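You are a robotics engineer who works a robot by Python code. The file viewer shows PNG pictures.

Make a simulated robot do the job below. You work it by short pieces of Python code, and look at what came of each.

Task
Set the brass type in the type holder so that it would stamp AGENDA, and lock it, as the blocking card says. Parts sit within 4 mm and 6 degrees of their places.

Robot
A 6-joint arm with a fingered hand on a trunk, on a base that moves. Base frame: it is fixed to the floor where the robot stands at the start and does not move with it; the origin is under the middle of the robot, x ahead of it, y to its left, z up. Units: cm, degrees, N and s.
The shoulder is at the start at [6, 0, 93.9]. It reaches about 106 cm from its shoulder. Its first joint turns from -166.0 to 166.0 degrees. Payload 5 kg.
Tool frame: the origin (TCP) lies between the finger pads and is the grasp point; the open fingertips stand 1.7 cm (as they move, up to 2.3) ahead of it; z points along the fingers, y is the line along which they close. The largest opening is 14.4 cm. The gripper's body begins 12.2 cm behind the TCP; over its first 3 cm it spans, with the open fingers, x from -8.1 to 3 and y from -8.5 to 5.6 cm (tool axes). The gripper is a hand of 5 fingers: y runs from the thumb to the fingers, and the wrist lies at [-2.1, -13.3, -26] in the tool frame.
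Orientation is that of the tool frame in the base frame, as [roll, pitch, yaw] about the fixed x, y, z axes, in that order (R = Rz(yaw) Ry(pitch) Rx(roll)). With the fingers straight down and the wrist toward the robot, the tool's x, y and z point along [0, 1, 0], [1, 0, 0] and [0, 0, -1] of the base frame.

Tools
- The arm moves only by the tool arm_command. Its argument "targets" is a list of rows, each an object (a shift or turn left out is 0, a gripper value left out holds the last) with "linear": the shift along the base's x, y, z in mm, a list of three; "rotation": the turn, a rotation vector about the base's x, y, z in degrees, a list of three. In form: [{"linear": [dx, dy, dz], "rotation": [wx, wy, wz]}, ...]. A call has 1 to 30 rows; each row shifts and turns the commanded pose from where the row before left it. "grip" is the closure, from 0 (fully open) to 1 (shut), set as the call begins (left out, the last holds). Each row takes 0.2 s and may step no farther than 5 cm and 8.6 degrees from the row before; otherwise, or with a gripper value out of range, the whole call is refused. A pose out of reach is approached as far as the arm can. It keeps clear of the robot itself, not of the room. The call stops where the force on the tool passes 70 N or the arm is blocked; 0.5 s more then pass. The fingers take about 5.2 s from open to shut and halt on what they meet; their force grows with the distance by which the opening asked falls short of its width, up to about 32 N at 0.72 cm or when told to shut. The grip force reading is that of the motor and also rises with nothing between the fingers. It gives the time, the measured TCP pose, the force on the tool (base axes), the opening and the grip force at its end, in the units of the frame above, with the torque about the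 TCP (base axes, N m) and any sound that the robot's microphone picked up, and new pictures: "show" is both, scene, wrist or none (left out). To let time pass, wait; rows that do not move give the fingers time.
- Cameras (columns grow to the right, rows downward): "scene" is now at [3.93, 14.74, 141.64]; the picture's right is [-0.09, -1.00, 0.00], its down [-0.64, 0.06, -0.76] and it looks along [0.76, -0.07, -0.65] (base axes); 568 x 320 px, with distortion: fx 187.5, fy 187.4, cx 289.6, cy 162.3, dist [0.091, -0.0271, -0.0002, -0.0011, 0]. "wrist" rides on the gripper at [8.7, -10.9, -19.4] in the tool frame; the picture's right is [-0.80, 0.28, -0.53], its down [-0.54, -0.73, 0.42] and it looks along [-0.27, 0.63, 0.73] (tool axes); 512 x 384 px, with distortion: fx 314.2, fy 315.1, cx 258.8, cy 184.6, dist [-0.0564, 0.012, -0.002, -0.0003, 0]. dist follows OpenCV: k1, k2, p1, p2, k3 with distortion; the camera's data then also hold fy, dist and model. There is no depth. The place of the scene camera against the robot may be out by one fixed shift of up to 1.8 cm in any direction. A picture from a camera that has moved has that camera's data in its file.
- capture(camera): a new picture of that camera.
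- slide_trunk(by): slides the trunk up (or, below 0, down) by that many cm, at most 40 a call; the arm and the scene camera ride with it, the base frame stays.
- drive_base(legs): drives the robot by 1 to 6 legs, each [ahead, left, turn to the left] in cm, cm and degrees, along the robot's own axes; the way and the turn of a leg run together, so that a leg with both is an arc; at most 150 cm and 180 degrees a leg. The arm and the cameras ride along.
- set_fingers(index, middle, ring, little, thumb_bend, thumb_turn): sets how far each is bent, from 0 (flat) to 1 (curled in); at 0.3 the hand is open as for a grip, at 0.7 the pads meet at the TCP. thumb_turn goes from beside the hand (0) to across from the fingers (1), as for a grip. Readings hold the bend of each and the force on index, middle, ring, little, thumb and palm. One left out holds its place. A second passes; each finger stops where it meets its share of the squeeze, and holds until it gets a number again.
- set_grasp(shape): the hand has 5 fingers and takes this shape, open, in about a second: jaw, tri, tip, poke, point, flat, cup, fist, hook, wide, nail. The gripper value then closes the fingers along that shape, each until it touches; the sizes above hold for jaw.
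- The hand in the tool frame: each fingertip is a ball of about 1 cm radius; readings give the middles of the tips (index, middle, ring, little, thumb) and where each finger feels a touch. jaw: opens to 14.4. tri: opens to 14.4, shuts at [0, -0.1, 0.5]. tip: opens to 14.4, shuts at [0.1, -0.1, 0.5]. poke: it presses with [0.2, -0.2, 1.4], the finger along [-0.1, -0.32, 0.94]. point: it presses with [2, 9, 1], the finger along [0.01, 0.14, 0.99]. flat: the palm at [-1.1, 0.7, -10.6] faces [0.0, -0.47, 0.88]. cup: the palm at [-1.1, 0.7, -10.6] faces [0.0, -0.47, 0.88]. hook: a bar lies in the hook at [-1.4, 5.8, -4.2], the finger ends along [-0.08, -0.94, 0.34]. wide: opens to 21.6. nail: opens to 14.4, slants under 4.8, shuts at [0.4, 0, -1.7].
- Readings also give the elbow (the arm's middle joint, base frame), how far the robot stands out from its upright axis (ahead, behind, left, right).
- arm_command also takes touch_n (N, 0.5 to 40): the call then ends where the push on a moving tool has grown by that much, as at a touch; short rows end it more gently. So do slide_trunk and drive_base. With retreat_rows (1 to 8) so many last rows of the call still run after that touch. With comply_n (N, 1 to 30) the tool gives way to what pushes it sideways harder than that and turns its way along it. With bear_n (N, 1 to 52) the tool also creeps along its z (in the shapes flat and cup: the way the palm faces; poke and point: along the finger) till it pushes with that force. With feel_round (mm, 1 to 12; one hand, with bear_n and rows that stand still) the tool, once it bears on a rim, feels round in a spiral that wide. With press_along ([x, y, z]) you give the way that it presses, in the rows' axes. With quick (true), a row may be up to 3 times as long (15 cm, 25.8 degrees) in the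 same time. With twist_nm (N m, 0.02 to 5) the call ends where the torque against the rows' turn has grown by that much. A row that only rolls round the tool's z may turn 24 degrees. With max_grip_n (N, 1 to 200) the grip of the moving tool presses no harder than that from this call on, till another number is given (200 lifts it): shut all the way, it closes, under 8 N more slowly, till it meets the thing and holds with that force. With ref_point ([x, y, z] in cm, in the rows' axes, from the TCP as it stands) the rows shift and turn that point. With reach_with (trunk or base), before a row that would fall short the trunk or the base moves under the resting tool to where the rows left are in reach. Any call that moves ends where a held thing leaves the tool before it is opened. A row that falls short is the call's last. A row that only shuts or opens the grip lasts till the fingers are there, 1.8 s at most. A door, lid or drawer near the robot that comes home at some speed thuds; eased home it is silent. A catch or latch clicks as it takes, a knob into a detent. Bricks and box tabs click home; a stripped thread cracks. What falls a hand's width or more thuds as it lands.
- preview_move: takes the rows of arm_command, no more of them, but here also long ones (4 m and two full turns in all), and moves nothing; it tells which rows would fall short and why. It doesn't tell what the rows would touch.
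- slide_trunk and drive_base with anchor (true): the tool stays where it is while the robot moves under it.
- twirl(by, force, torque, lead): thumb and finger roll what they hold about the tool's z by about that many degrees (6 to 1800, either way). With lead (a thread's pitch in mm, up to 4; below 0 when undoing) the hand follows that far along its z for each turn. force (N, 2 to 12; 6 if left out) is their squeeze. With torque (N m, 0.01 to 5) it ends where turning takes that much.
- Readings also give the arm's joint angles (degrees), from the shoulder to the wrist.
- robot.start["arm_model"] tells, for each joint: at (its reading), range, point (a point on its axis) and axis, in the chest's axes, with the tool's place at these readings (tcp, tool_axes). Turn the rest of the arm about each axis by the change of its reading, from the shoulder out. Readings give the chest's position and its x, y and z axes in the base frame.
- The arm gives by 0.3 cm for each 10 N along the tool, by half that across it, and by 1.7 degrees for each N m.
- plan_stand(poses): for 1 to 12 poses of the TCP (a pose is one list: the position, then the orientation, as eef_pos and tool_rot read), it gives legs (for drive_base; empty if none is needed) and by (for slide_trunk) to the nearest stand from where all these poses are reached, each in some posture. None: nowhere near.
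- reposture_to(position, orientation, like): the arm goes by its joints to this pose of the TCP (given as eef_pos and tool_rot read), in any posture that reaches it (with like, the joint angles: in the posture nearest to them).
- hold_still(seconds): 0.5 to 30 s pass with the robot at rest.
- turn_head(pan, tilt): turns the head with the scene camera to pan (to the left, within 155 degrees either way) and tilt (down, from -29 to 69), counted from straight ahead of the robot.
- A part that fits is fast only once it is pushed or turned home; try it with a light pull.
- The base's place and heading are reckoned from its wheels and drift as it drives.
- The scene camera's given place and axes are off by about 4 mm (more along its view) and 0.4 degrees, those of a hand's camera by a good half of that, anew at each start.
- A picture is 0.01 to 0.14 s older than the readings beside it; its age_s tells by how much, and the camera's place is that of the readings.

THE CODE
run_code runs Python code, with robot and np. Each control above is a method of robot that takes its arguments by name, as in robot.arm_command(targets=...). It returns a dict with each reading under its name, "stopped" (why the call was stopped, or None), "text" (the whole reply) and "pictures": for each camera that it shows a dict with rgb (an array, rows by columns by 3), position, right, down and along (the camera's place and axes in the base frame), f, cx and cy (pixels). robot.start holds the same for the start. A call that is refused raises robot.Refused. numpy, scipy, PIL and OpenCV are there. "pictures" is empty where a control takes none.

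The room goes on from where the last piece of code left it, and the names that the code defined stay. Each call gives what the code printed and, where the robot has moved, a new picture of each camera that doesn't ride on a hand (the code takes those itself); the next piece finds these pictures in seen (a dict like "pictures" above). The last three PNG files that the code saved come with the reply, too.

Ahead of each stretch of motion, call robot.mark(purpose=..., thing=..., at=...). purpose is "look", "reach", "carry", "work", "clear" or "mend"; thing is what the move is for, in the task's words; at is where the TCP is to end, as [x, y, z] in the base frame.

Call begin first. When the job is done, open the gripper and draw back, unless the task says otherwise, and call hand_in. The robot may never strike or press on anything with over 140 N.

Request:
begin()

```text
The code runs in /workdir/runs/start0.
time_s: 0.0
eef_pos: [41.33, -19.12, 101.66]
tool_rot: [-179.9, 0.0, 90.0]
force: [-0.3, -0.6, -0.1]
moment: [0.0, 0.0, -0.01]
gripper_width: 14.35
grip_force: 0.0
shape: jaw
bend: [0.3, 0.3, 0.3, 0.3, 0.3, 0.97]
finger forces: [0.1, 0.0, 0.0, 0.1, 0.1, 0.1]
fingertips: [[0.88, 8.08, 0.48], [-1.63, 8.22, 0.57], [-3.88, 8.32, 0.02], [-6.06, 8.08, -2.59], [0.04, -8.22, 0.23]]
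joint angles: [44.2, -23.7, 0.0, 119.3, 9.8, 69.9, -72.8]
elbow: [-1.54, 7.47, 127.62]
trunk travel left (down, up): [-34.8, 24.2]
robot x, y, heading: [-0.14, 0.01, -0.1]
stands out: [52.0, 31.9, 31.9, 31.9]
chest position: [-0.08, -0.01, 93.91]
chest axes: [[1.0, 0.0, -0.0001], [0.0, 1.0, -0.0001], [0.0001, 0.0001, 1.0]]
head pan, tilt: [-4.9, 40.2]
at 0 s; pictures: scene
```

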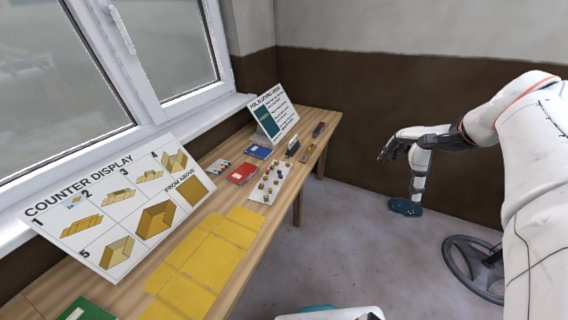

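```python
from PIL import Image
import cv2, json
s=robot.start
print({k:v for k,v in s.items() if k not in('pictures','text')})
p=s['pictures']['scene']
print({k:v for k,v in p.items() if k!='rgb'})
im=Image.fromarray(p['rgb']); im.resize((1704,960),Image.LANCZOS).save('s.png')
im.crop((200,70,360,220)).resize((1280,1200),Image.LANCZOS).save('c.png')
w=robot.capture(camera='wrist')
print(w['text'])
Image.fromarray(w['pictures']['wrist']['rgb']).save('w.png')
```

```text
{'stopped': None, 'time_s': 0.0, 'eef_pos': [41.33, -19.12, 101.66], 'tool_rot': [-179.9, 0.0, 90.0], 'force': [-0.3, -0.6, -0.1], 'moment': [0.0, 0.0, -0.01], 'gripper_width': 14.35, 'grip_force': 0.0, 'shape': 'jaw', 'bend': [0.3, 0.3, 0.3, 0.3, 0.3, 0.97], 'finger forces': [0.1, 0.0, 0.0, 0.1, 0.1, 0.1], 'fingertips': [[0.88, 8.08, 0.48], [-1.63, 8.22, 0.57], [-3.88, 8.32, 0.02], [-6.06, 8.08, -2.59], [0.04, -8.22, 0.23]], 'joint angles': [44.2, -23.7, 0.0, 119.3, 9.8, 69.9, -72.8], 'elbow': [-1.54, 7.47, 127.62], 'trunk travel left (down, up)': [-34.8, 24.2], 'robot x, y, heading': [-0.14, 0.01, -0.1], 'stands out': [52.0, 31.9, 31.9, 31.9], 'chest position': [-0.08, -0.01, 93.91], 'chest axes': [[1.0, 0.0, -0.0001], [0.0, 1.0, -0.0001], [0.0001, 0.0001, 1.0]], 'head pan, tilt': [-4.9, 40.2], 'arm_model': {'at': [44.17, -23.7, 0.0, 119.32, 9.8, 69.89, -72.81], 'range': [[-164.0, 164.0], [-84.0, 118.0], [0.0, 0.0], [2.0, 147.0], [-164.0, 164.0], [-164.0, 164.0], [-172.0, 172.0]], 'point': [[5.99, -0.01, -17.14], [5.99, -0.01, 0.02], [2.93, 2.96, 9.74], [-1.64, 7.4, 33.99], [8.01, -1.97, 36.6], [27.92, -21.32, 33.87], [32.13, -21.32, 28.27]], 'axis': [[0.0001, 0.0001, -1.0], [0.6968, 0.7173, 0.0001], [0.0, 0.0, 0.0], [0.6968, 0.7173, 0.0001], [0.7139, -0.6934, -0.0979], [0.9619, 0.2552, 0.0977], [0.6013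, -0.0007, -0.799]], 'slides': [False, False, False, False, False, False, False], 'tcp': [41.24, -19.21, 7.84], 'tool_axes': [[0.0008, 1.0, -0.0003], [1.0, -0.0008, -0.0006], [-0.0006, -0.0003, -1.0]]}}
{'position': array([  3.93,  14.74, 141.64]), 'right': array([-8.600e-02, -9.963e-01,  1.000e-04]), 'down': array([-0.6436,  0.0554, -0.7634]), 'along': array([ 0.7606, -0.0657, -0.6459]), 'f': 187.5, 'cx': 289.6, 'cy': 162.3, 'fy': 187.4, 'dist': array([ 0.091 , -0.0271, -0.0002, -0.0011,  0.    ]), 'model': 'radial', 'age_s': 0.031}
taken
at 0 s; pictures: s.png, c.png, w.png
```

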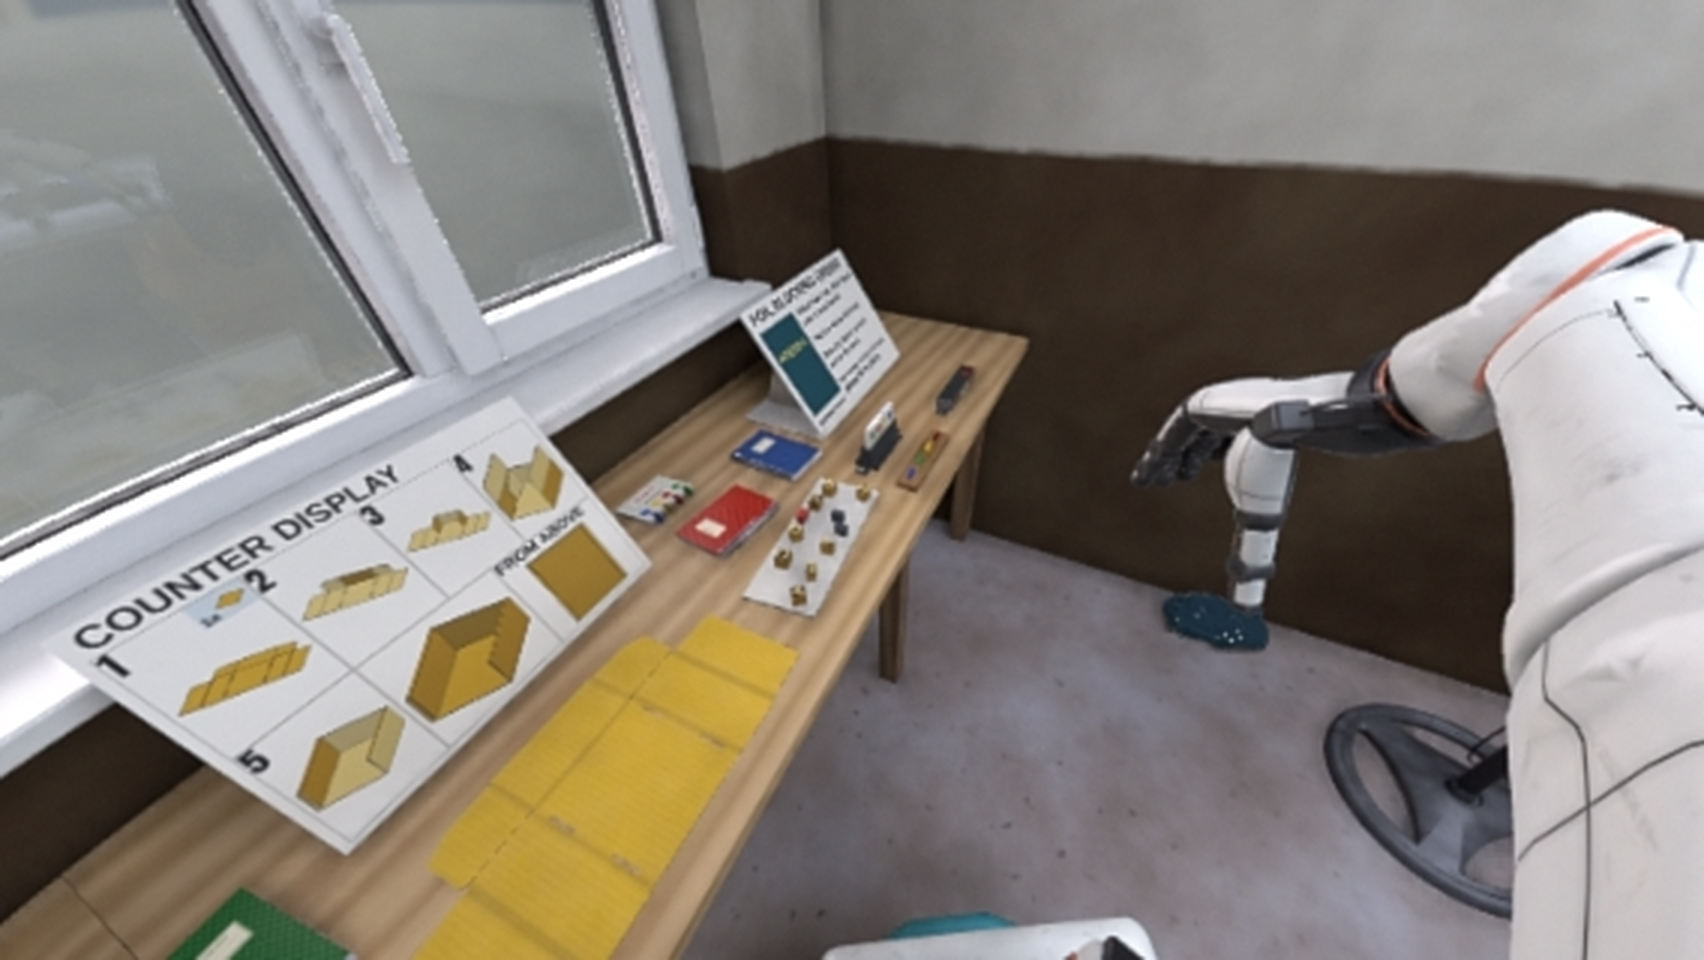

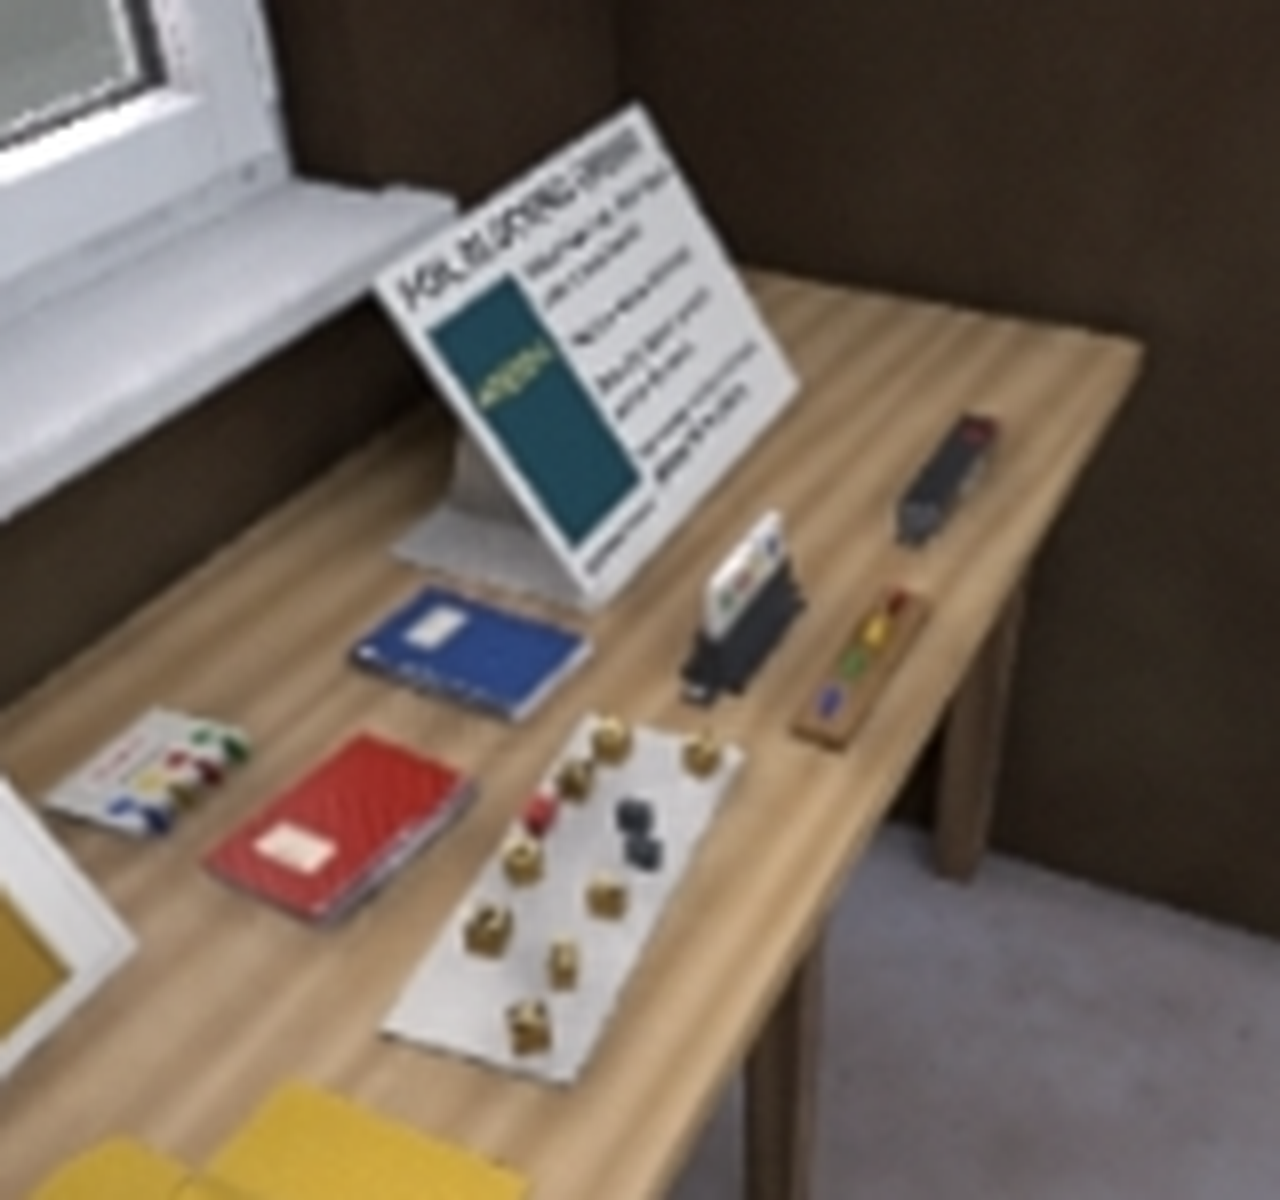

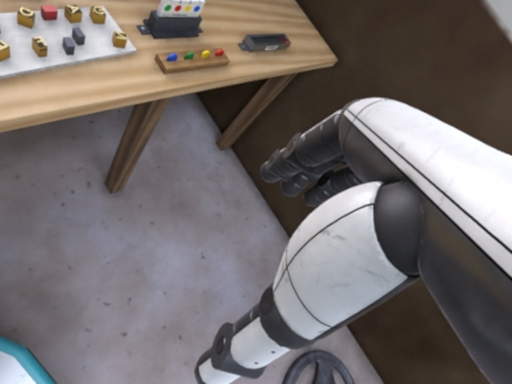

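```python
from scipy.spatial.transform import Rotation as Rot
np.set_printoptions(precision=2,suppress=True,linewidth=150)
def K(p): return np.array([[p['f'],0,p['cx']],[0,p.get('fy',p['f']),p['cy']],[0,0,1.]])
def Rc(p):
    M=np.array([p['right'],p['down'],p['along']],float)
    u,_,vt=np.linalg.svd(M); return u@vt
def ray(p,uv):
    n=cv2.undistortPointsIter(np.array([[uv]],float),K(p),np.array(p['dist'],float),None,None,(3,100,1e-9))[0,0]
    d=Rc(p).T@np.array([n[0],n[1],1]); return d/np.linalg.norm(d)
def onz(p,uv,z):
    d=ray(p,uv); o=np.array(p['position']); return o+d*(z-o[2])/d[2]
def proj(p,X):
    X=np.atleast_2d(np.array(X,float)); Y=(X-np.array(p['position']))@Rc(p).T
    return cv2.projectPoints(Y,np.zeros(3),np.zeros(3),K(p),np.array(p['dist'],float))[0][:,0]
def tri(obs):
    A=np.zeros((3,3));b=np.zeros(3)
    for p,uv in obs:
        d=ray(p,uv);M=np.eye(3)-np.outer(d,d);A+=M;b+=M@np.array(p['position'])
    X=np.linalg.solve(A,b)
    return X,[np.round(proj(p,X)[0]-uv,1) for p,uv in obs]
def crop(p,box,s,name):
    im=Image.fromarray(p['rgb']).crop(box); im.resize((int(im.width*s),int(im.height*s)),Image.BICUBIC).save(name)
S0=p; W0=w['pictures']['wrist']
print({k:v for k,v in W0.items() if k!='rgb'})
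c=lambda x,y:(200+x/8-.5,70+y/8-.5)
print('corner',tri([(S0,c(1143,345)),(W0,(336,59))]))
print('mat corner',tri([(S0,c(745,750)),(W0,(136,50))]))
print('blue',tri([(S0,c(828,702)),(W0,(172,57))]))
print('red',tri([(S0,c(541,812)),(W0,(49,12))]))
crop(W0,(0,0,350,140),4.5,'w.png')
```

```text
{'position': array([ 30.4 , -10.45, 121.03]), 'right': array([ 0.28, -0.8 ,  0.53]), 'down': array([-0.73, -0.54, -0.42]), 'along': array([ 0.63, -0.27, -0.73]), 'f': 314.2, 'cx': 258.8, 'cy': 184.6, 'fy': 315.1, 'dist': array([-0.06,  0.01, -0.  , -0.  ,  0.  ]), 'model': 'radial', 'age_s': 0.041}
corner (array([134.33, -36.58,  76.64]), [array([-0.4,  0.9]), array([ 2. , -1.1])])
mat corner (array([79.89,  6.5 , 75.96]), [array([0.1, 0.5]), array([ 0.7, -1.4])])
blue (array([82.85,  0.54, 77.35]), [array([0.1, 0.5]), array([ 0.7, -1.2])])
red (array([73.92, 20.01, 76.86]), [array([0.1, 0.6]), array([ 0.7, -1.8])])
at 0 s; pictures: w.png
```

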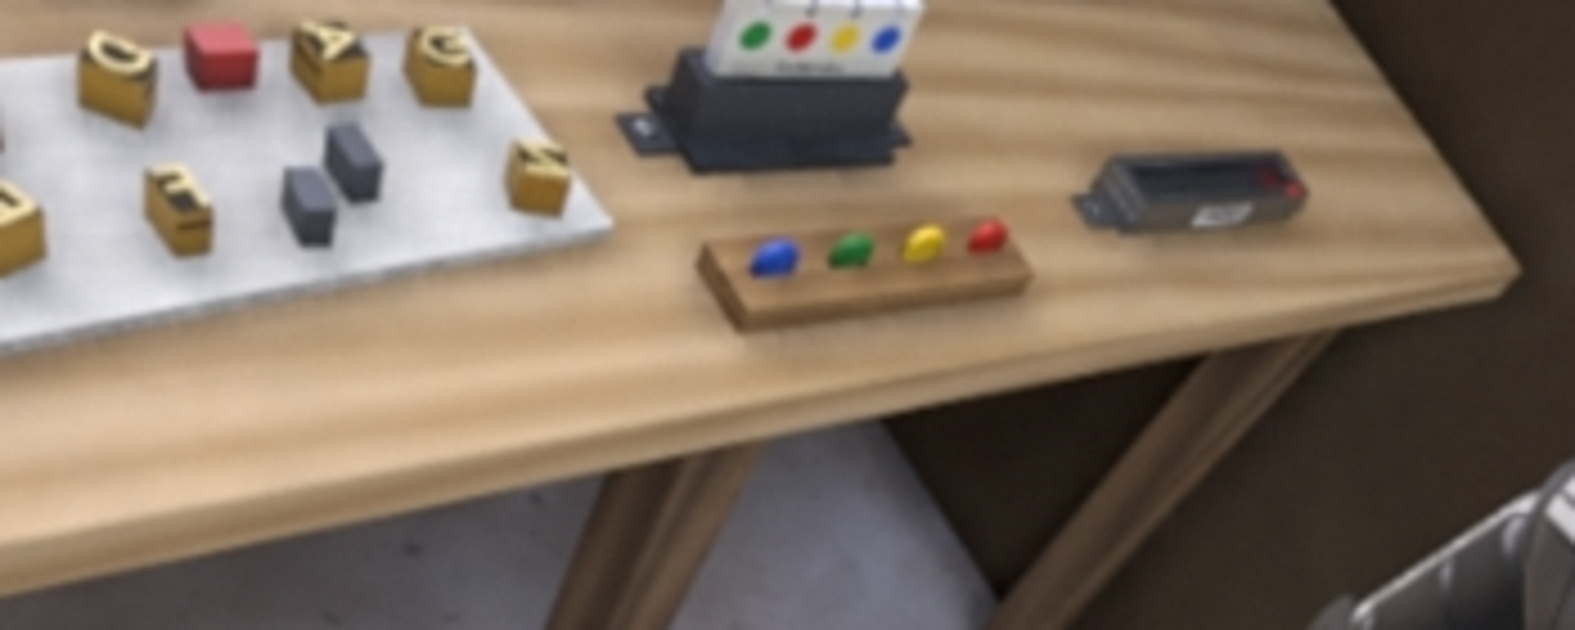

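```python
t=lambda x,y:(x/3-.5,y/3-.5)
for n,uv in dict(e1=t(1028,342),e2=t(672,955),e3=t(880,565),holder=t(955,392),m1=t(744,597),m2=t(813,615),m3=t(879,491),m4=t(821,479),cardL=t(822,437),cardR=t(900,354),dev=t(875,462)).items(): print(n,onz(S0,uv,75))
for n,uv in dict(leg1=t(890,682),leg2=t(960,540),wall1=t(985,545),wall2=t(1500,695),stoolL=t(1325,745),stoolF=t(1400,705),stoolC=t(1465,790),stoolB=t(1500,915),teal=t(1215,625)).items(): print(n,onz(S0,uv,0))
```

```text
e1 [137.71 -38.06  75.  ]
e2 [18.98 31.34 75.  ]
e3 [63.62  8.04 75.  ]
holder [114.77 -14.29  75.  ]
m1 [59.14 28.76 75.  ]
m2 [54.93 18.62 75.  ]
m3 [81.53  6.44 75.  ]
m4 [85.9  16.91 75.  ]
cardL [99.53 16.43 75.  ]
cardR [134.38  -4.1   75.  ]
dev [90.23  6.37 75.  ]
leg1 [88.05  2.    0.  ]
leg2 [140.07 -28.62   0.  ]
wall1 [136.97 -36.73   0.  ]
wall2 [  73.9  -155.49    0.  ]
stoolL [  64.14 -102.35    0.  ]
stoolF [  72.9  -128.25    0.  ]
stoolC [  52.4  -126.29    0.  ]
stoolB [  29.71 -112.73    0.  ]
teal [ 99.6  -95.91   0.  ]
at 0 s; pictures: none, as the robot has not moved
```

```python
from scipy.optimize import least_squares
AM=s['arm_model']; Q0=np.array(AM['at']); PT=np.array(AM['point']); AX=np.array(AM['axis']); RG=np.array(AM['range'])
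TA=np.array(AM['tool_axes']).T; TCP0=np.array(AM['tcp']); IDX=[0,1,3,4,5,6]
def rod(a,th):
    a=a/np.linalg.norm(a);Kx=np.array([[0,-a[2],a[1]],[a[2],0,-a[0]],[-a[1],a[0],0]]);return np.eye(3)+np.sin(th)*Kx+(1-np.cos(th))*Kx@Kx
def fk(q,jac=False):
    R=np.eye(3);t=np.zeros(3);ax=[];pt=[]
    for i in IDX:
        ax.append(R@AX[i]);pt.append(R@PT[i]+t)
        r=rod(AX[i],np.radians(q[i]-Q0[i])); t=t+R@(PT[i]-r@PT[i]); R=R@r
    P=R@TCP0+t; Rt=R@TA
    if jac:
        J=np.array([np.r_[np.cross(a,P-p_),a*30] for a,p_ in zip(ax,pt)]).T
        return P,Rt,J,pt
    return P,Rt
def ik(P,Rt,q,it=40):
    q=np.array(q,float)
    for _ in range(it):
        p_,r_,J,pt=fk(q,True)
        e=np.r_[P-p_,30*Rot.from_matrix(Rt@r_.T).as_rotvec()]
        if np.linalg.norm(e)<0.02: return q,True,np.linalg.svd(J)[1][-1]
        d=np.degrees(J.T@np.linalg.solve(J@J.T+0.3*np.eye(6),e)); d*=min(1,15/np.abs(d).max())
        q[IDX]+=d; q=np.clip(q,RG[:,0],RG[:,1])
    return q,False,0
RD=np.array([[0,1,0],[1,0,0],[0,0,-1.]]).T
def Rz(a): return Rot.from_euler('z',a,degrees=True).as_matrix()
def Rdown(h): return Rz(h)@RD     # h = heading of tool y
def yawrange(P):
    q=Q0.copy()
    for a in np.linspace(0,1,8): q,ok,sv=ik(TCP0+(P-TCP0)*a,RD,q)
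    if not ok: return None
    out=[]
    for sg in(-1,1):
        qq=q.copy();h=0
        while abs(h)<270:
            q2,ok,sv=ik(P,Rdown(h+sg*5),qq)
            if not ok or sv<2: break
            qq=q2;h+=sg*5
        out.append(h)
    return out
for z in(-5,-17,-30,-40):
  for x in(45,55,65):
    print(z,x,[ (y,yawrange(np.array([x,y,z]))) for y in(-40,-25,0,20,40)])
```

```text
-5 45 [(-40, [-205, 70]), (-25, [-255, 85]), (0, [-225, 115]), (20, [-195, 145]), (40, [-115, 160])]
-5 55 [(-40, [-170, 75]), (-25, [-195, 90]), (0, [-225, 115]), (20, [-205, 140]), (40, [-90, 150])]
-5 65 [(-40, [-135, 50]), (-25, [-150, 90]), (0, [-145, 115]), (20, [-115, 130]), (40, [-65, 115])]
-17 45 [(-40, [-265, 75]), (-25, [-25, 85]), (0, None), (20, [-190, 15]), (40, [-175, 165])]
-17 55 [(-40, [-190, 80]), (-25, [-245, 90]), (0, [0, 120]), (20, [-195, 140]), (40, [-110, 155])]
-17 65 [(-40, [-145, 60]), (-25, [-170, 95]), (0, [-220, 120]), (20, [-140, 135]), (40, [-75, 130])]
-30 45 [(-40, [-45, 75]), (-25, [-25, 85]), (0, None), (20, [-185, 15]), (40, [-170, 40])]
-30 55 [(-40, [-25, 80]), (-25, [-25, 95]), (0, None), (20, [-190, 15]), (40, [-125, 20])]
-30 65 [(-40, [-25, 60]), (-25, [-10, 95]), (0, [0, 0]), (20, [-200, 0]), (40, [-80, 20])]
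-40 45 [(-40, [-35, 75]), (-25, [0, 80]), (0, None), (20, [-180, 5]), (40, [-165, 30])]
-40 55 [(-40, [-35, 80]), (-25, [-15, 95]), (0, None), (20, [-190, 5]), (40, [-115, 30])]
-40 65 [(-40, [-20, 55]), (-25, [-20, 95]), (0, None), (20, [-145, 10]), (40, [-75, 15])]
at 0 s; pictures: none, as the robot has not moved
```

```python
for z in(12,6,0,-10):
  for x in(40,48,56,64):
    print(z,x,[ (y,yawrange(np.array([x,y,z]))) for y in(-40,-25,0,20,40)])
print(robot.plan_stand(poses=[[112,-15,80,180,0,150],[70,17,80,180,0,150]])['text'])
```

```text
12 40 [(-40, [-165, 55]), (-25, [-165, 70]), (0, [-130, 105]), (20, [-95, 135]), (40, [-70, 155])]
12 48 [(-40, [-155, 60]), (-25, [-150, 75]), (0, [-125, 105]), (20, [-100, 135]), (40, [-65, 145])]
12 56 [(-40, [-135, 45]), (-25, [-140, 80]), (0, [-120, 105]), (20, [-95, 130]), (40, [-60, 120])]
12 64 [(-40, [-105, 20]), (-25, [-120, 60]), (0, [-110, 105]), (20, [-85, 110]), (40, [-40, 90])]
6 40 [(-40, [-180, 60]), (-25, [-190, 75]), (0, [-230, 110]), (20, [-130, 140]), (40, [-85, 160])]
6 48 [(-40, [-165, 65]), (-25, [-170, 80]), (0, [-155, 110]), (20, [-120, 135]), (40, [-80, 150])]
6 56 [(-40, [-145, 55]), (-25, [-155, 85]), (0, [-135, 110]), (20, [-110, 130]), (40, [-70, 135])]
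6 64 [(-40, [-120, 35]), (-25, [-135, 75]), (0, [-125, 110]), (20, [-95, 125]), (40, [-50, 105])]
0 40 [(-40, [-205, 65]), (-25, [-265, 75]), (0, [-225, 110]), (20, [-195, 145]), (40, [-105, 165])]
0 48 [(-40, [-180, 70]), (-25, [-260, 85]), (0, [-225, 115]), (20, [-200, 140]), (40, [-95, 155])]
0 56 [(-40, [-160, 70]), (-25, [-170, 85]), (0, [-165, 115]), (20, [-125, 135]), (40, [-80, 145])]
0 64 [(-40, [-130, 45]), (-25, [-145, 85]), (0, [-135, 115]), (20, [-110, 130]), (40, [-60, 115])]
-10 40 [(-40, [-270, 70]), (-25, [-255, 80]), (0, None), (20, [-190, 145]), (40, [-175, 165])]
-10 48 [(-40, [-270, 75]), (-25, [-250, 85]), (0, [-220, 115]), (20, [-195, 145]), (40, [-180, 160])]
-10 56 [(-40, [-175, 75]), (-25, [-250, 90]), (0, [-220, 115]), (20, [-200, 140]), (40, [-95, 155])]
-10 64 [(-40, [-145, 55]), (-25, [-165, 90]), (0, [-225, 115]), (20, [-130, 135]), (40, [-75, 125])]
legs: [[45.0, -22.5, 0.0]]
by: 0.0
at 0 s; pictures: scene
```

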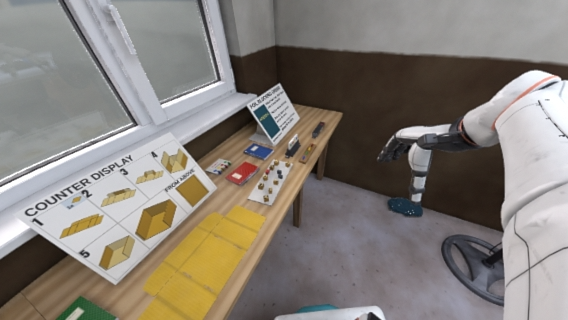

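```python
robot.mark(purpose='reach',thing='brass type and type holder',at=[102.4,-14.9,101.7])
r=robot.drive_base(legs=[[37.6,-71.4,60]])
print(r['text'])
S1=r['pictures']['scene']; crop(S1,(0,0,568,320),3,'s.png')
W1=robot.capture(camera='wrist')['pictures']['wrist']; crop(W1,(0,0,512,384),3,'w.png')
```

```text
time_s: 4.3
eef_pos: [104.84, -15.99, 101.47]
tool_rot: [-179.9, 0.0, 151.0]
force: [-0.7, -0.2, 0.4]
moment: [0.0, 0.07, 0.01]
gripper_width: 14.35
grip_force: 0.2
shape: jaw
bend: [0.3, 0.3, 0.3, 0.3, 0.3, 0.97]
finger forces: [0.0, 0.0, 0.0, 0.0, 0.0, 0.0]
fingertips: [[0.88, 8.08, 0.48], [-1.63, 8.22, 0.57], [-3.88, 8.32, 0.02], [-6.06, 8.08, -2.59], [0.04, -8.22, 0.23]]
joint angles: [44.1, -23.6, 0.0, 119.2, 9.7, 70.0, -72.8]
elbow: [60.62, -40.55, 128.07]
trunk travel left (down, up): [-34.8, 24.2]
robot x, y, heading: [68.13, -42.94, 61.1]
stands out: [52.1, 31.9, 31.9, 31.9]
chest position: [67.85, -42.76, 93.83]
chest axes: [[0.4846, 0.8747, -0.0003], [-0.8747, 0.4846, 0.0003], [0.0004, 0.0001, 1.0]]
head pan, tilt: [-4.9, 40.2]
cut short: leg 1
at 4 s; pictures: scene, s.png, w.png
```

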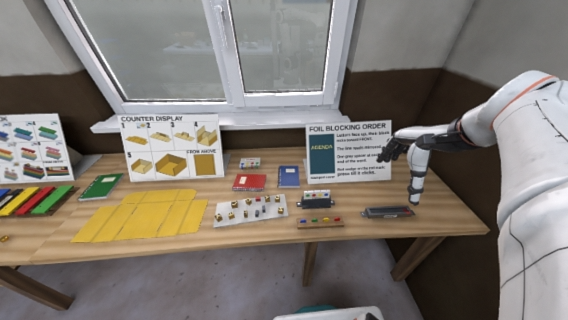

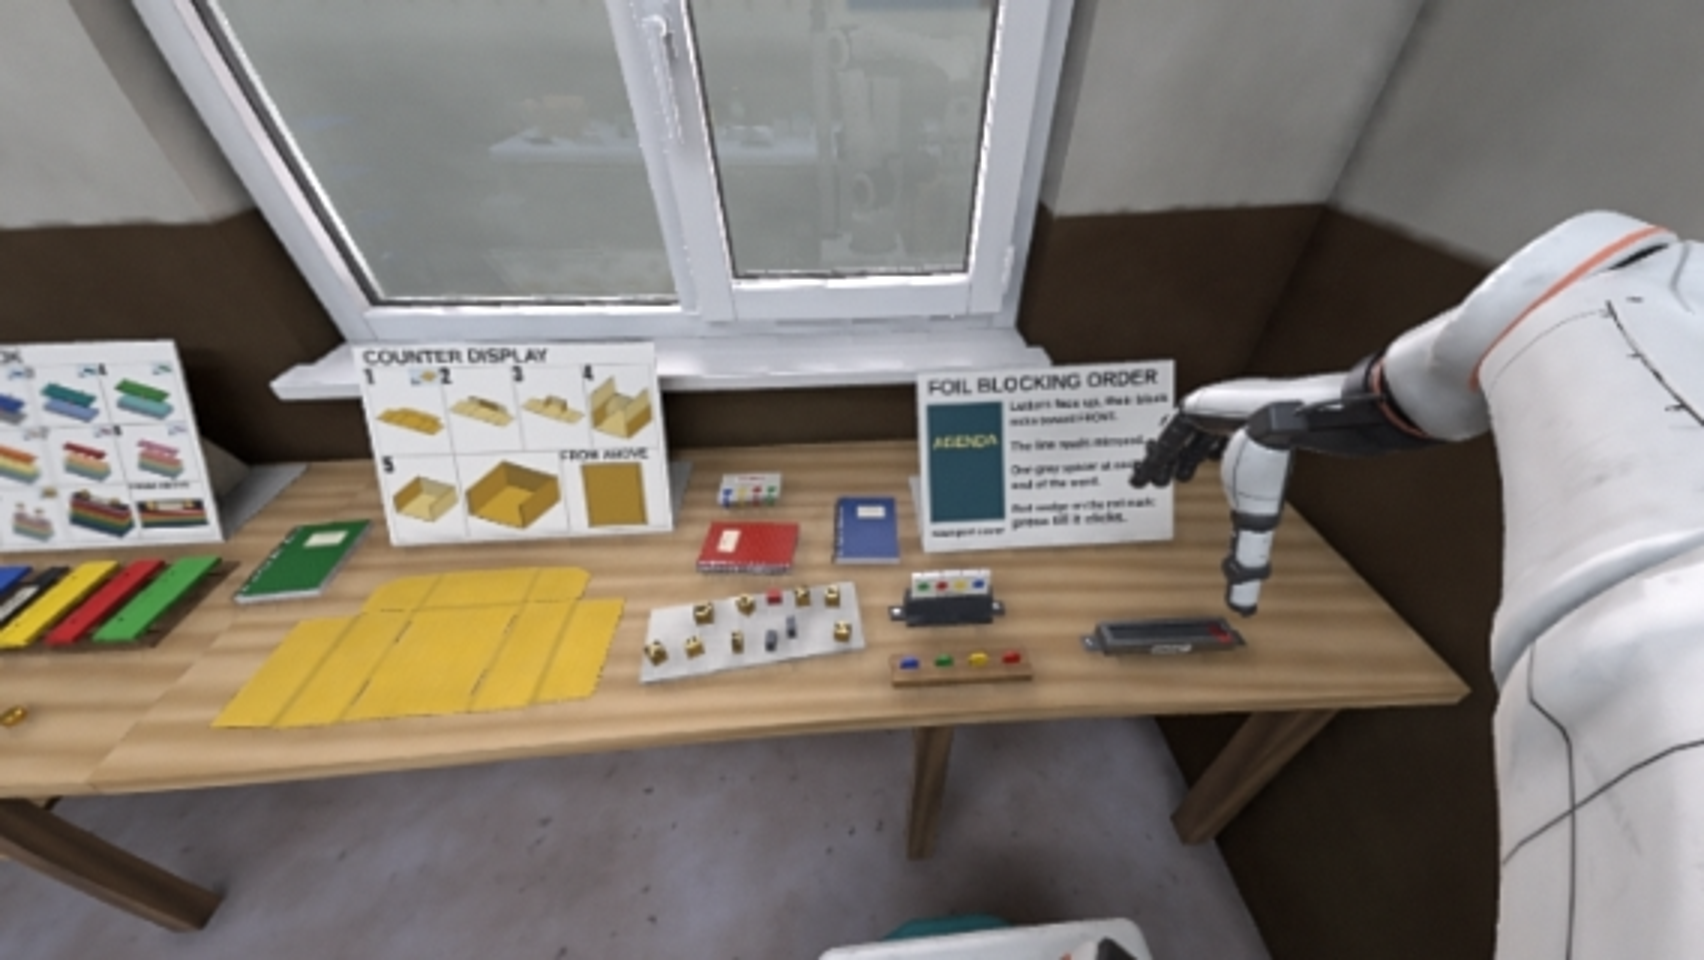

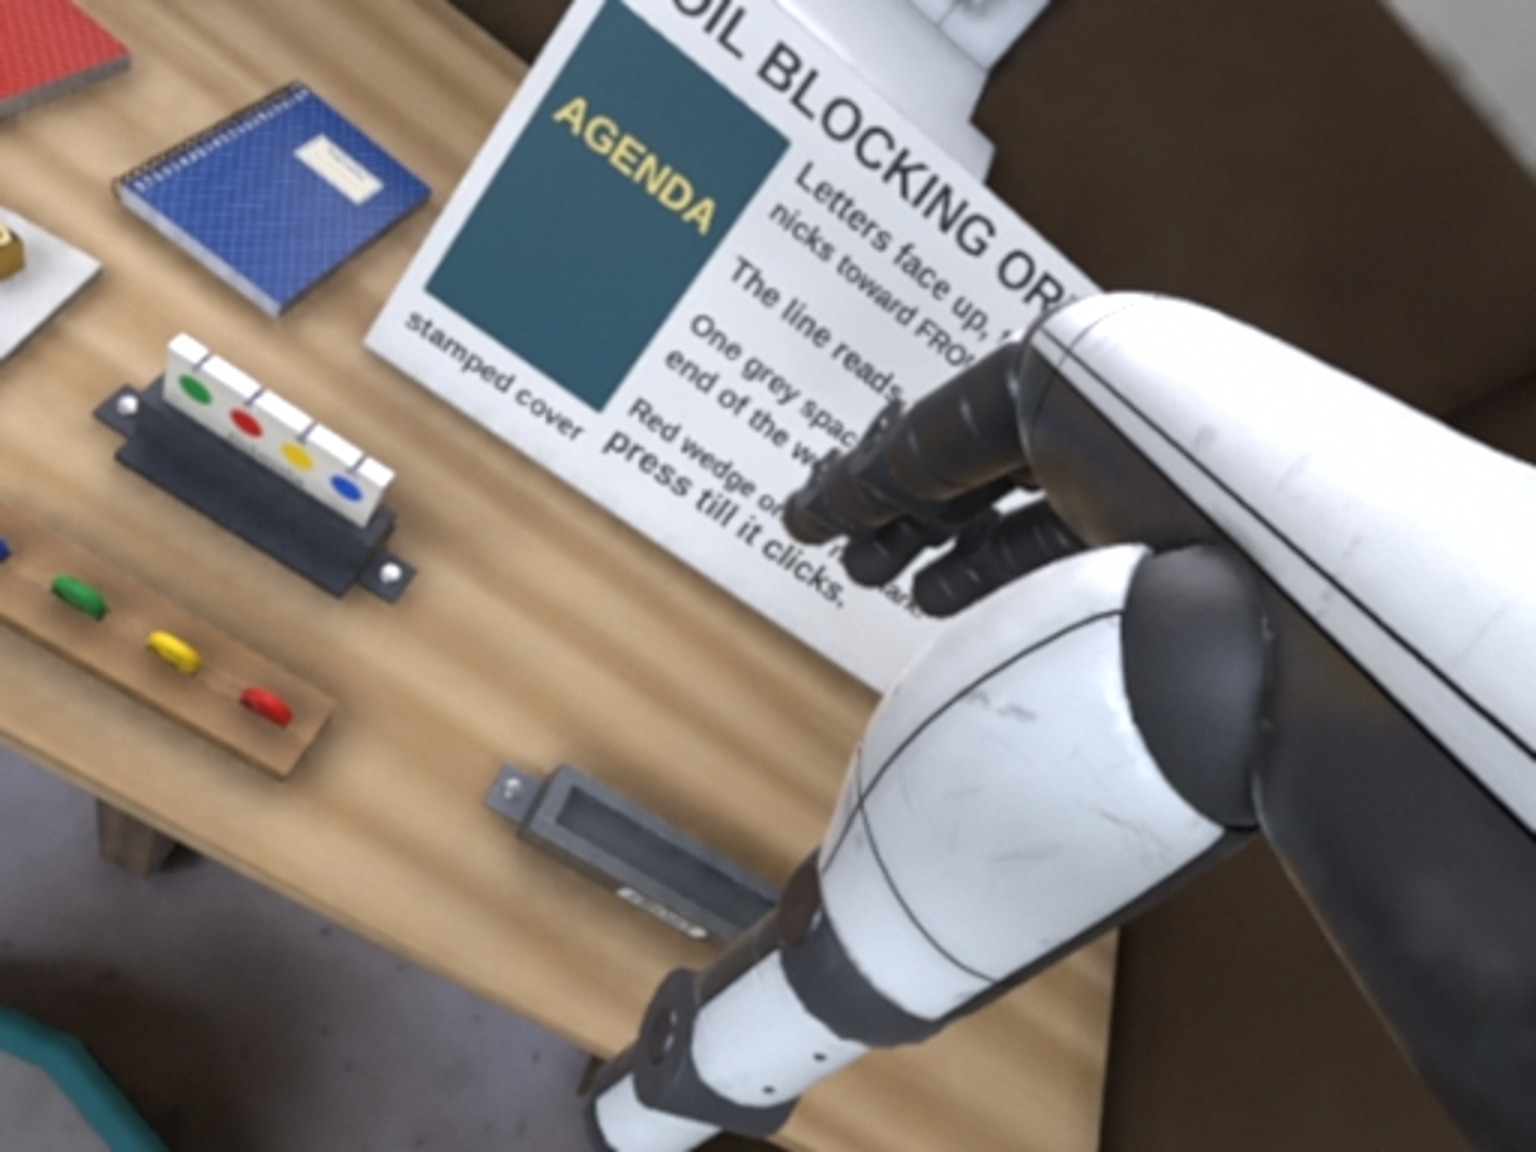

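```python
print(r['stopped'], r.get('cut short'))
crop(S1,(205,185,295,235),16,'c.png'); crop(S1,(300,115,400,190),14,'s.png');crop(S1,(350,195,430,230),16,'w.png')
for n,uv in dict(e1=t(1468,690),e2=t(90,782),e3=t(880,716),hl=t(1091,641),hr=t(1240,636),m1=t(641,681),m2=t(864,645),m3=t(853,583),m4=t(654,608),cardL=t(923,551),cardR=t(1173,538)).items(): print(n,onz(S1,uv,75))
print(tri([(S1,t(1091,641)),(W1,t(512,791))]))
print(tri([(S1,t(864,645)),(W1,t(101,266))]))
print(tri([(S1,t(923,551)),(W1,t(365,345))]))
print(tri([(S1,t(1011,657)),(W1,t(267,705))]))
print(tri([(S1,t(979,583)),(W1,t(347,488))]))
```

```text
None leg 1
e1 [140.56 -39.93  75.  ]
e2 [ 3.48 39.34 75.  ]
e3 [77.73 -3.51 75.  ]
hl [107.94 -10.65  75.  ]
hr [125.35 -20.89  75.  ]
m1 [55.11 17.76 75.  ]
m2 [81.61  5.97 75.  ]
m3 [86.24 16.03 75.  ]
m4 [60.01 28.34 75.  ]
cardL [99.23 15.33 75.  ]
cardR [134.81  -4.78  75.  ]
(array([106.73, -11.04,  76.56]), [array([-0.2, -0.2]), array([0.1, 0.7])])
(array([84.88, 11.94, 73.03]), [array([ -1.2, -10.5]), array([-16.5,  25.7])])
(array([99.4 , 15.31, 74.49]), [array([0.2, 0.6]), array([ 0.5, -1.8])])
(array([95.75, -7.32, 77.12]), [array([0., 0.]), array([-0., -0.])])
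(array([97.87,  1.67, 81.32]), [array([0.1, 0.2]), array([ 0.1, -0.8])])
at 4 s; pictures: c.png, s.png, w.png
```

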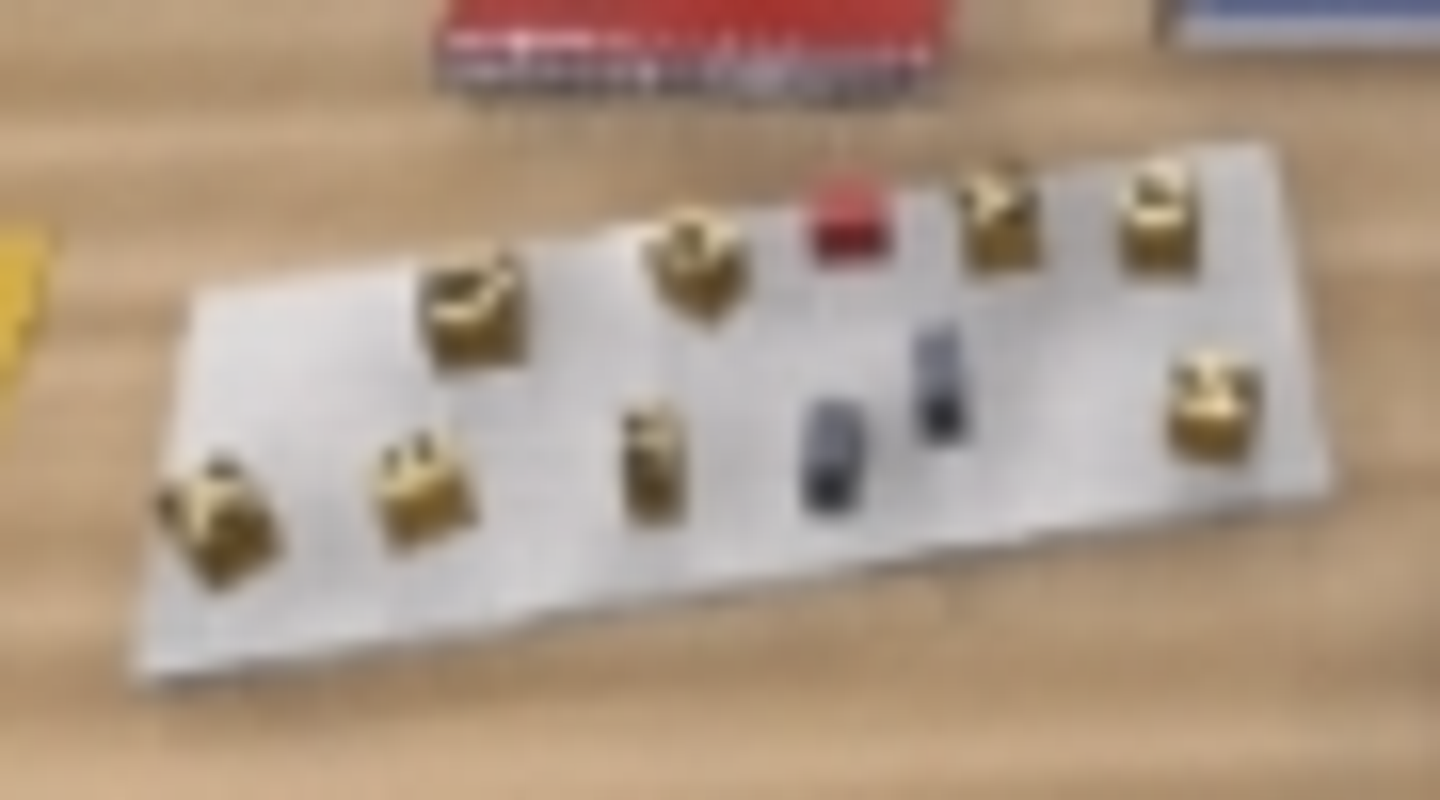

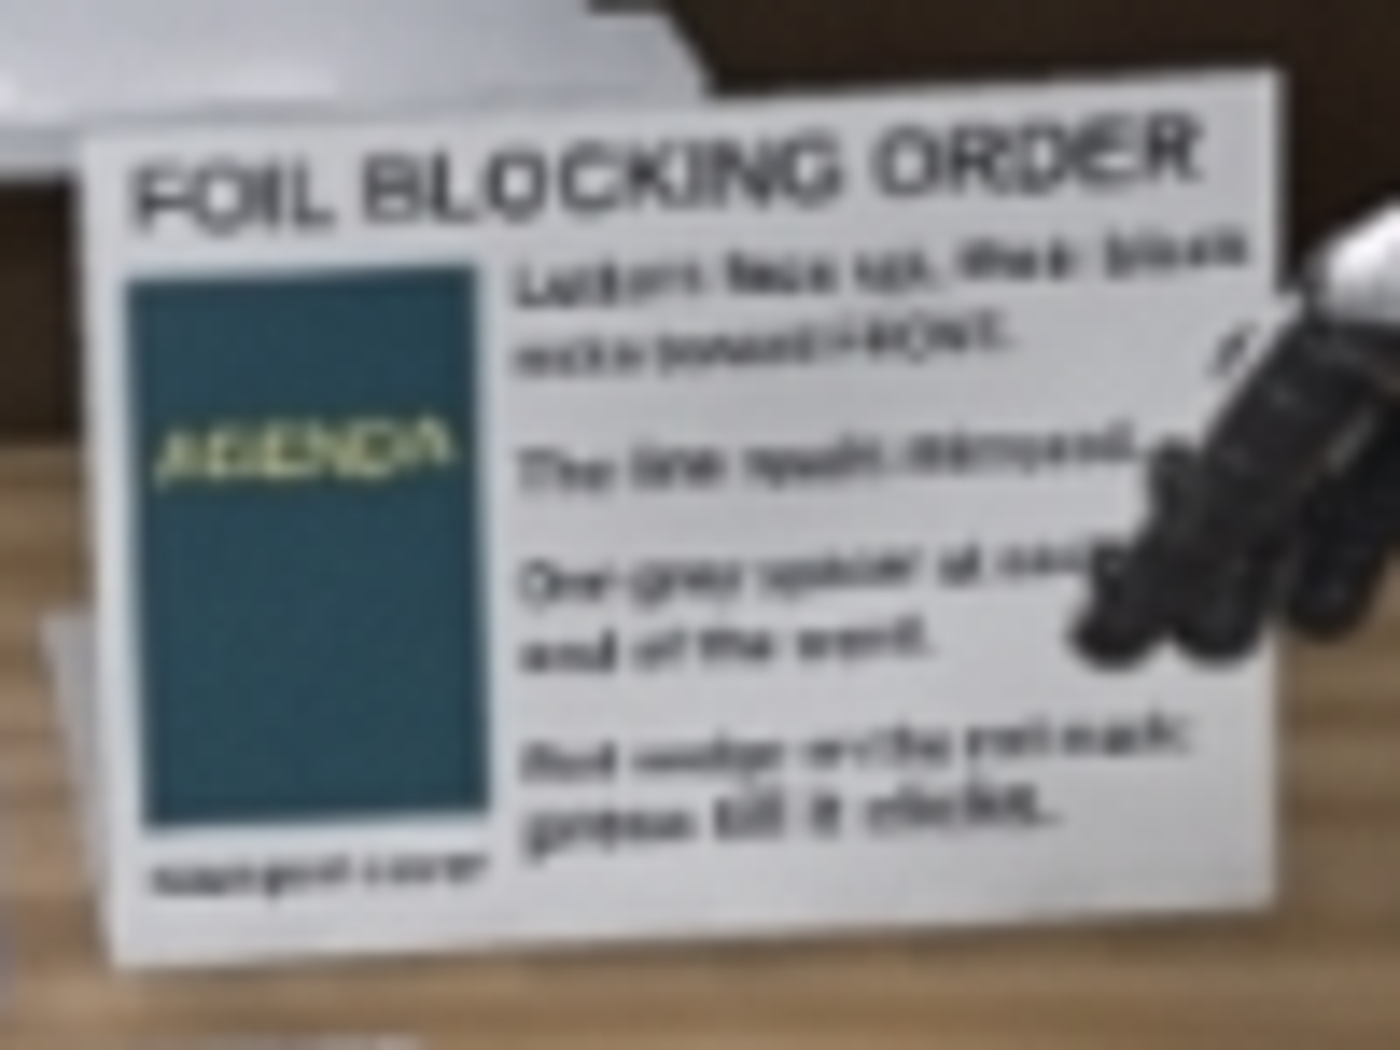

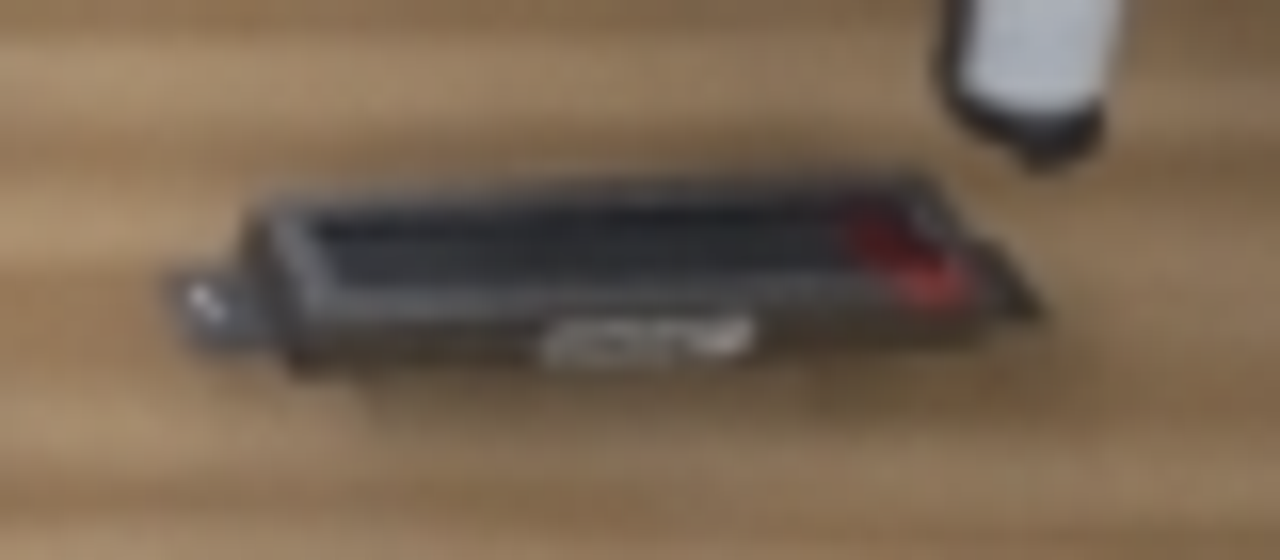

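```python
RW=Rz(-30)   # columns: u,v,z in base
toW=lambda X: RW.T@np.array(X,float)
toB=lambda X: RW@np.array(X,float)
def cw(p,r=None):
    q=dict(p)
    for k in('position','right','down','along'): q[k]=toW(p[k])
    if r is not None and 'eef_pos' in r: q['P'],q['R']=pose(r); q['tips']=np.array(r['fingertips'])
    return q
def pose(r): return toW(r['eef_pos']), RW.T@Rot.from_euler('xyz',r['tool_rot'],degrees=True).as_matrix()
def Rh(h): return Rdown(90+h)
def mark(pu,th,P): robot.mark(purpose=pu,thing=th,at=[float(x) for x in np.round(toB(P),1)])
def brief(r):
    P,R=pose(r); e=Rot.from_matrix(R@Rh(0).T).as_euler('zxy',degrees=True)
    print('t',r['time_s'],'P',P,'h,tilt',e,'F',toW(r['force']),'w',r['gripper_width'],'gf',r['grip_force'],'ff',r['finger forces'],'stop',r['stopped'])
    known={'time_s','eef_pos','tool_rot','force','moment','gripper_width','grip_force','shape','bend','finger forces','fingertips','joint angles','elbow','trunk travel left (down, up)','robot x, y, heading','stands out','chest position','chest axes','head pan, tilt','stopped','text','pictures'}
    print('   tips',r['fingertips'][0],r['fingertips'][4],'q',r['joint angles'],{k:v for k,v in r.items() if k not in known})
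P,R=pose(r)
mark('reach','grey spacer',P+[0,0,-12])
r=robot.set_grasp(shape='tip'); print(r['text'])
r=robot.slide_trunk(by=-12); brief(r); last=r
W1w=cw(W1); S1w=cw(S1)
W2=cw(robot.capture(camera='wrist')['pictures']['wrist'],r); crop(W2,(0,0,512,384),3,'w.png')
S2=cw(robot.capture(camera='scene')['pictures']['scene'],r); crop(S2,(180,60,460,220),6,'s.png')
```

```text
time_s: 5.2
eef_pos: [104.67, -16.01, 101.64]
tool_rot: [-179.9, 0.0, 150.9]
force: [-0.6, 0.1, 0.4]
moment: [-0.01, 0.03, -0.04]
gripper_width: 13.6
grip_force: 0.1
shape: tip
bend: [0.31, 0.92, 0.92, 0.93, 0.31, 0.97]
finger forces: [0.0, 0.0, 0.0, 0.0, 0.1, 0.0]
fingertips: [[0.06, 8.09, 0.38], [-1.28, -0.53, -6.49], [-3.61, -1.12, -7.13], [-5.23, -1.21, -8.0], [0.04, -8.22, 0.23]]
joint angles: [44.2, -23.8, 0.0, 119.4, 9.8, 69.8, -72.7]
elbow: [60.58, -40.62, 127.89]
trunk travel left (down, up): [-34.8, 24.2]
robot x, y, heading: [68.1, -42.94, 61.1]
stands out: [50.6, 31.9, 31.9, 31.9]
chest position: [67.88, -42.69, 93.87]
chest axes: [[0.4851, 0.8745, 0.0], [-0.8745, 0.4851, -0.0001], [-0.0001, 0.0001, 1.0]]
head pan, tilt: [-4.9, 40.2]
t 7.3 P [98.7  38.43 89.76] h,tilt [ 0.9 -0.1 -0. ] F [ 0.19 -0.12  0.1 ] w 13.68 gf 0.1 ff [0.0, 0.0, 0.1, 0.0, 0.1, 0.1] stop None
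   tips [0.06, 8.09, 0.38] [0.04, -8.22, 0.23] q [44.1, -23.7, 0.0, 119.1, 9.7, 70.0, -72.7] {}
at 8 s; pictures: scene, w.png, s.png
```

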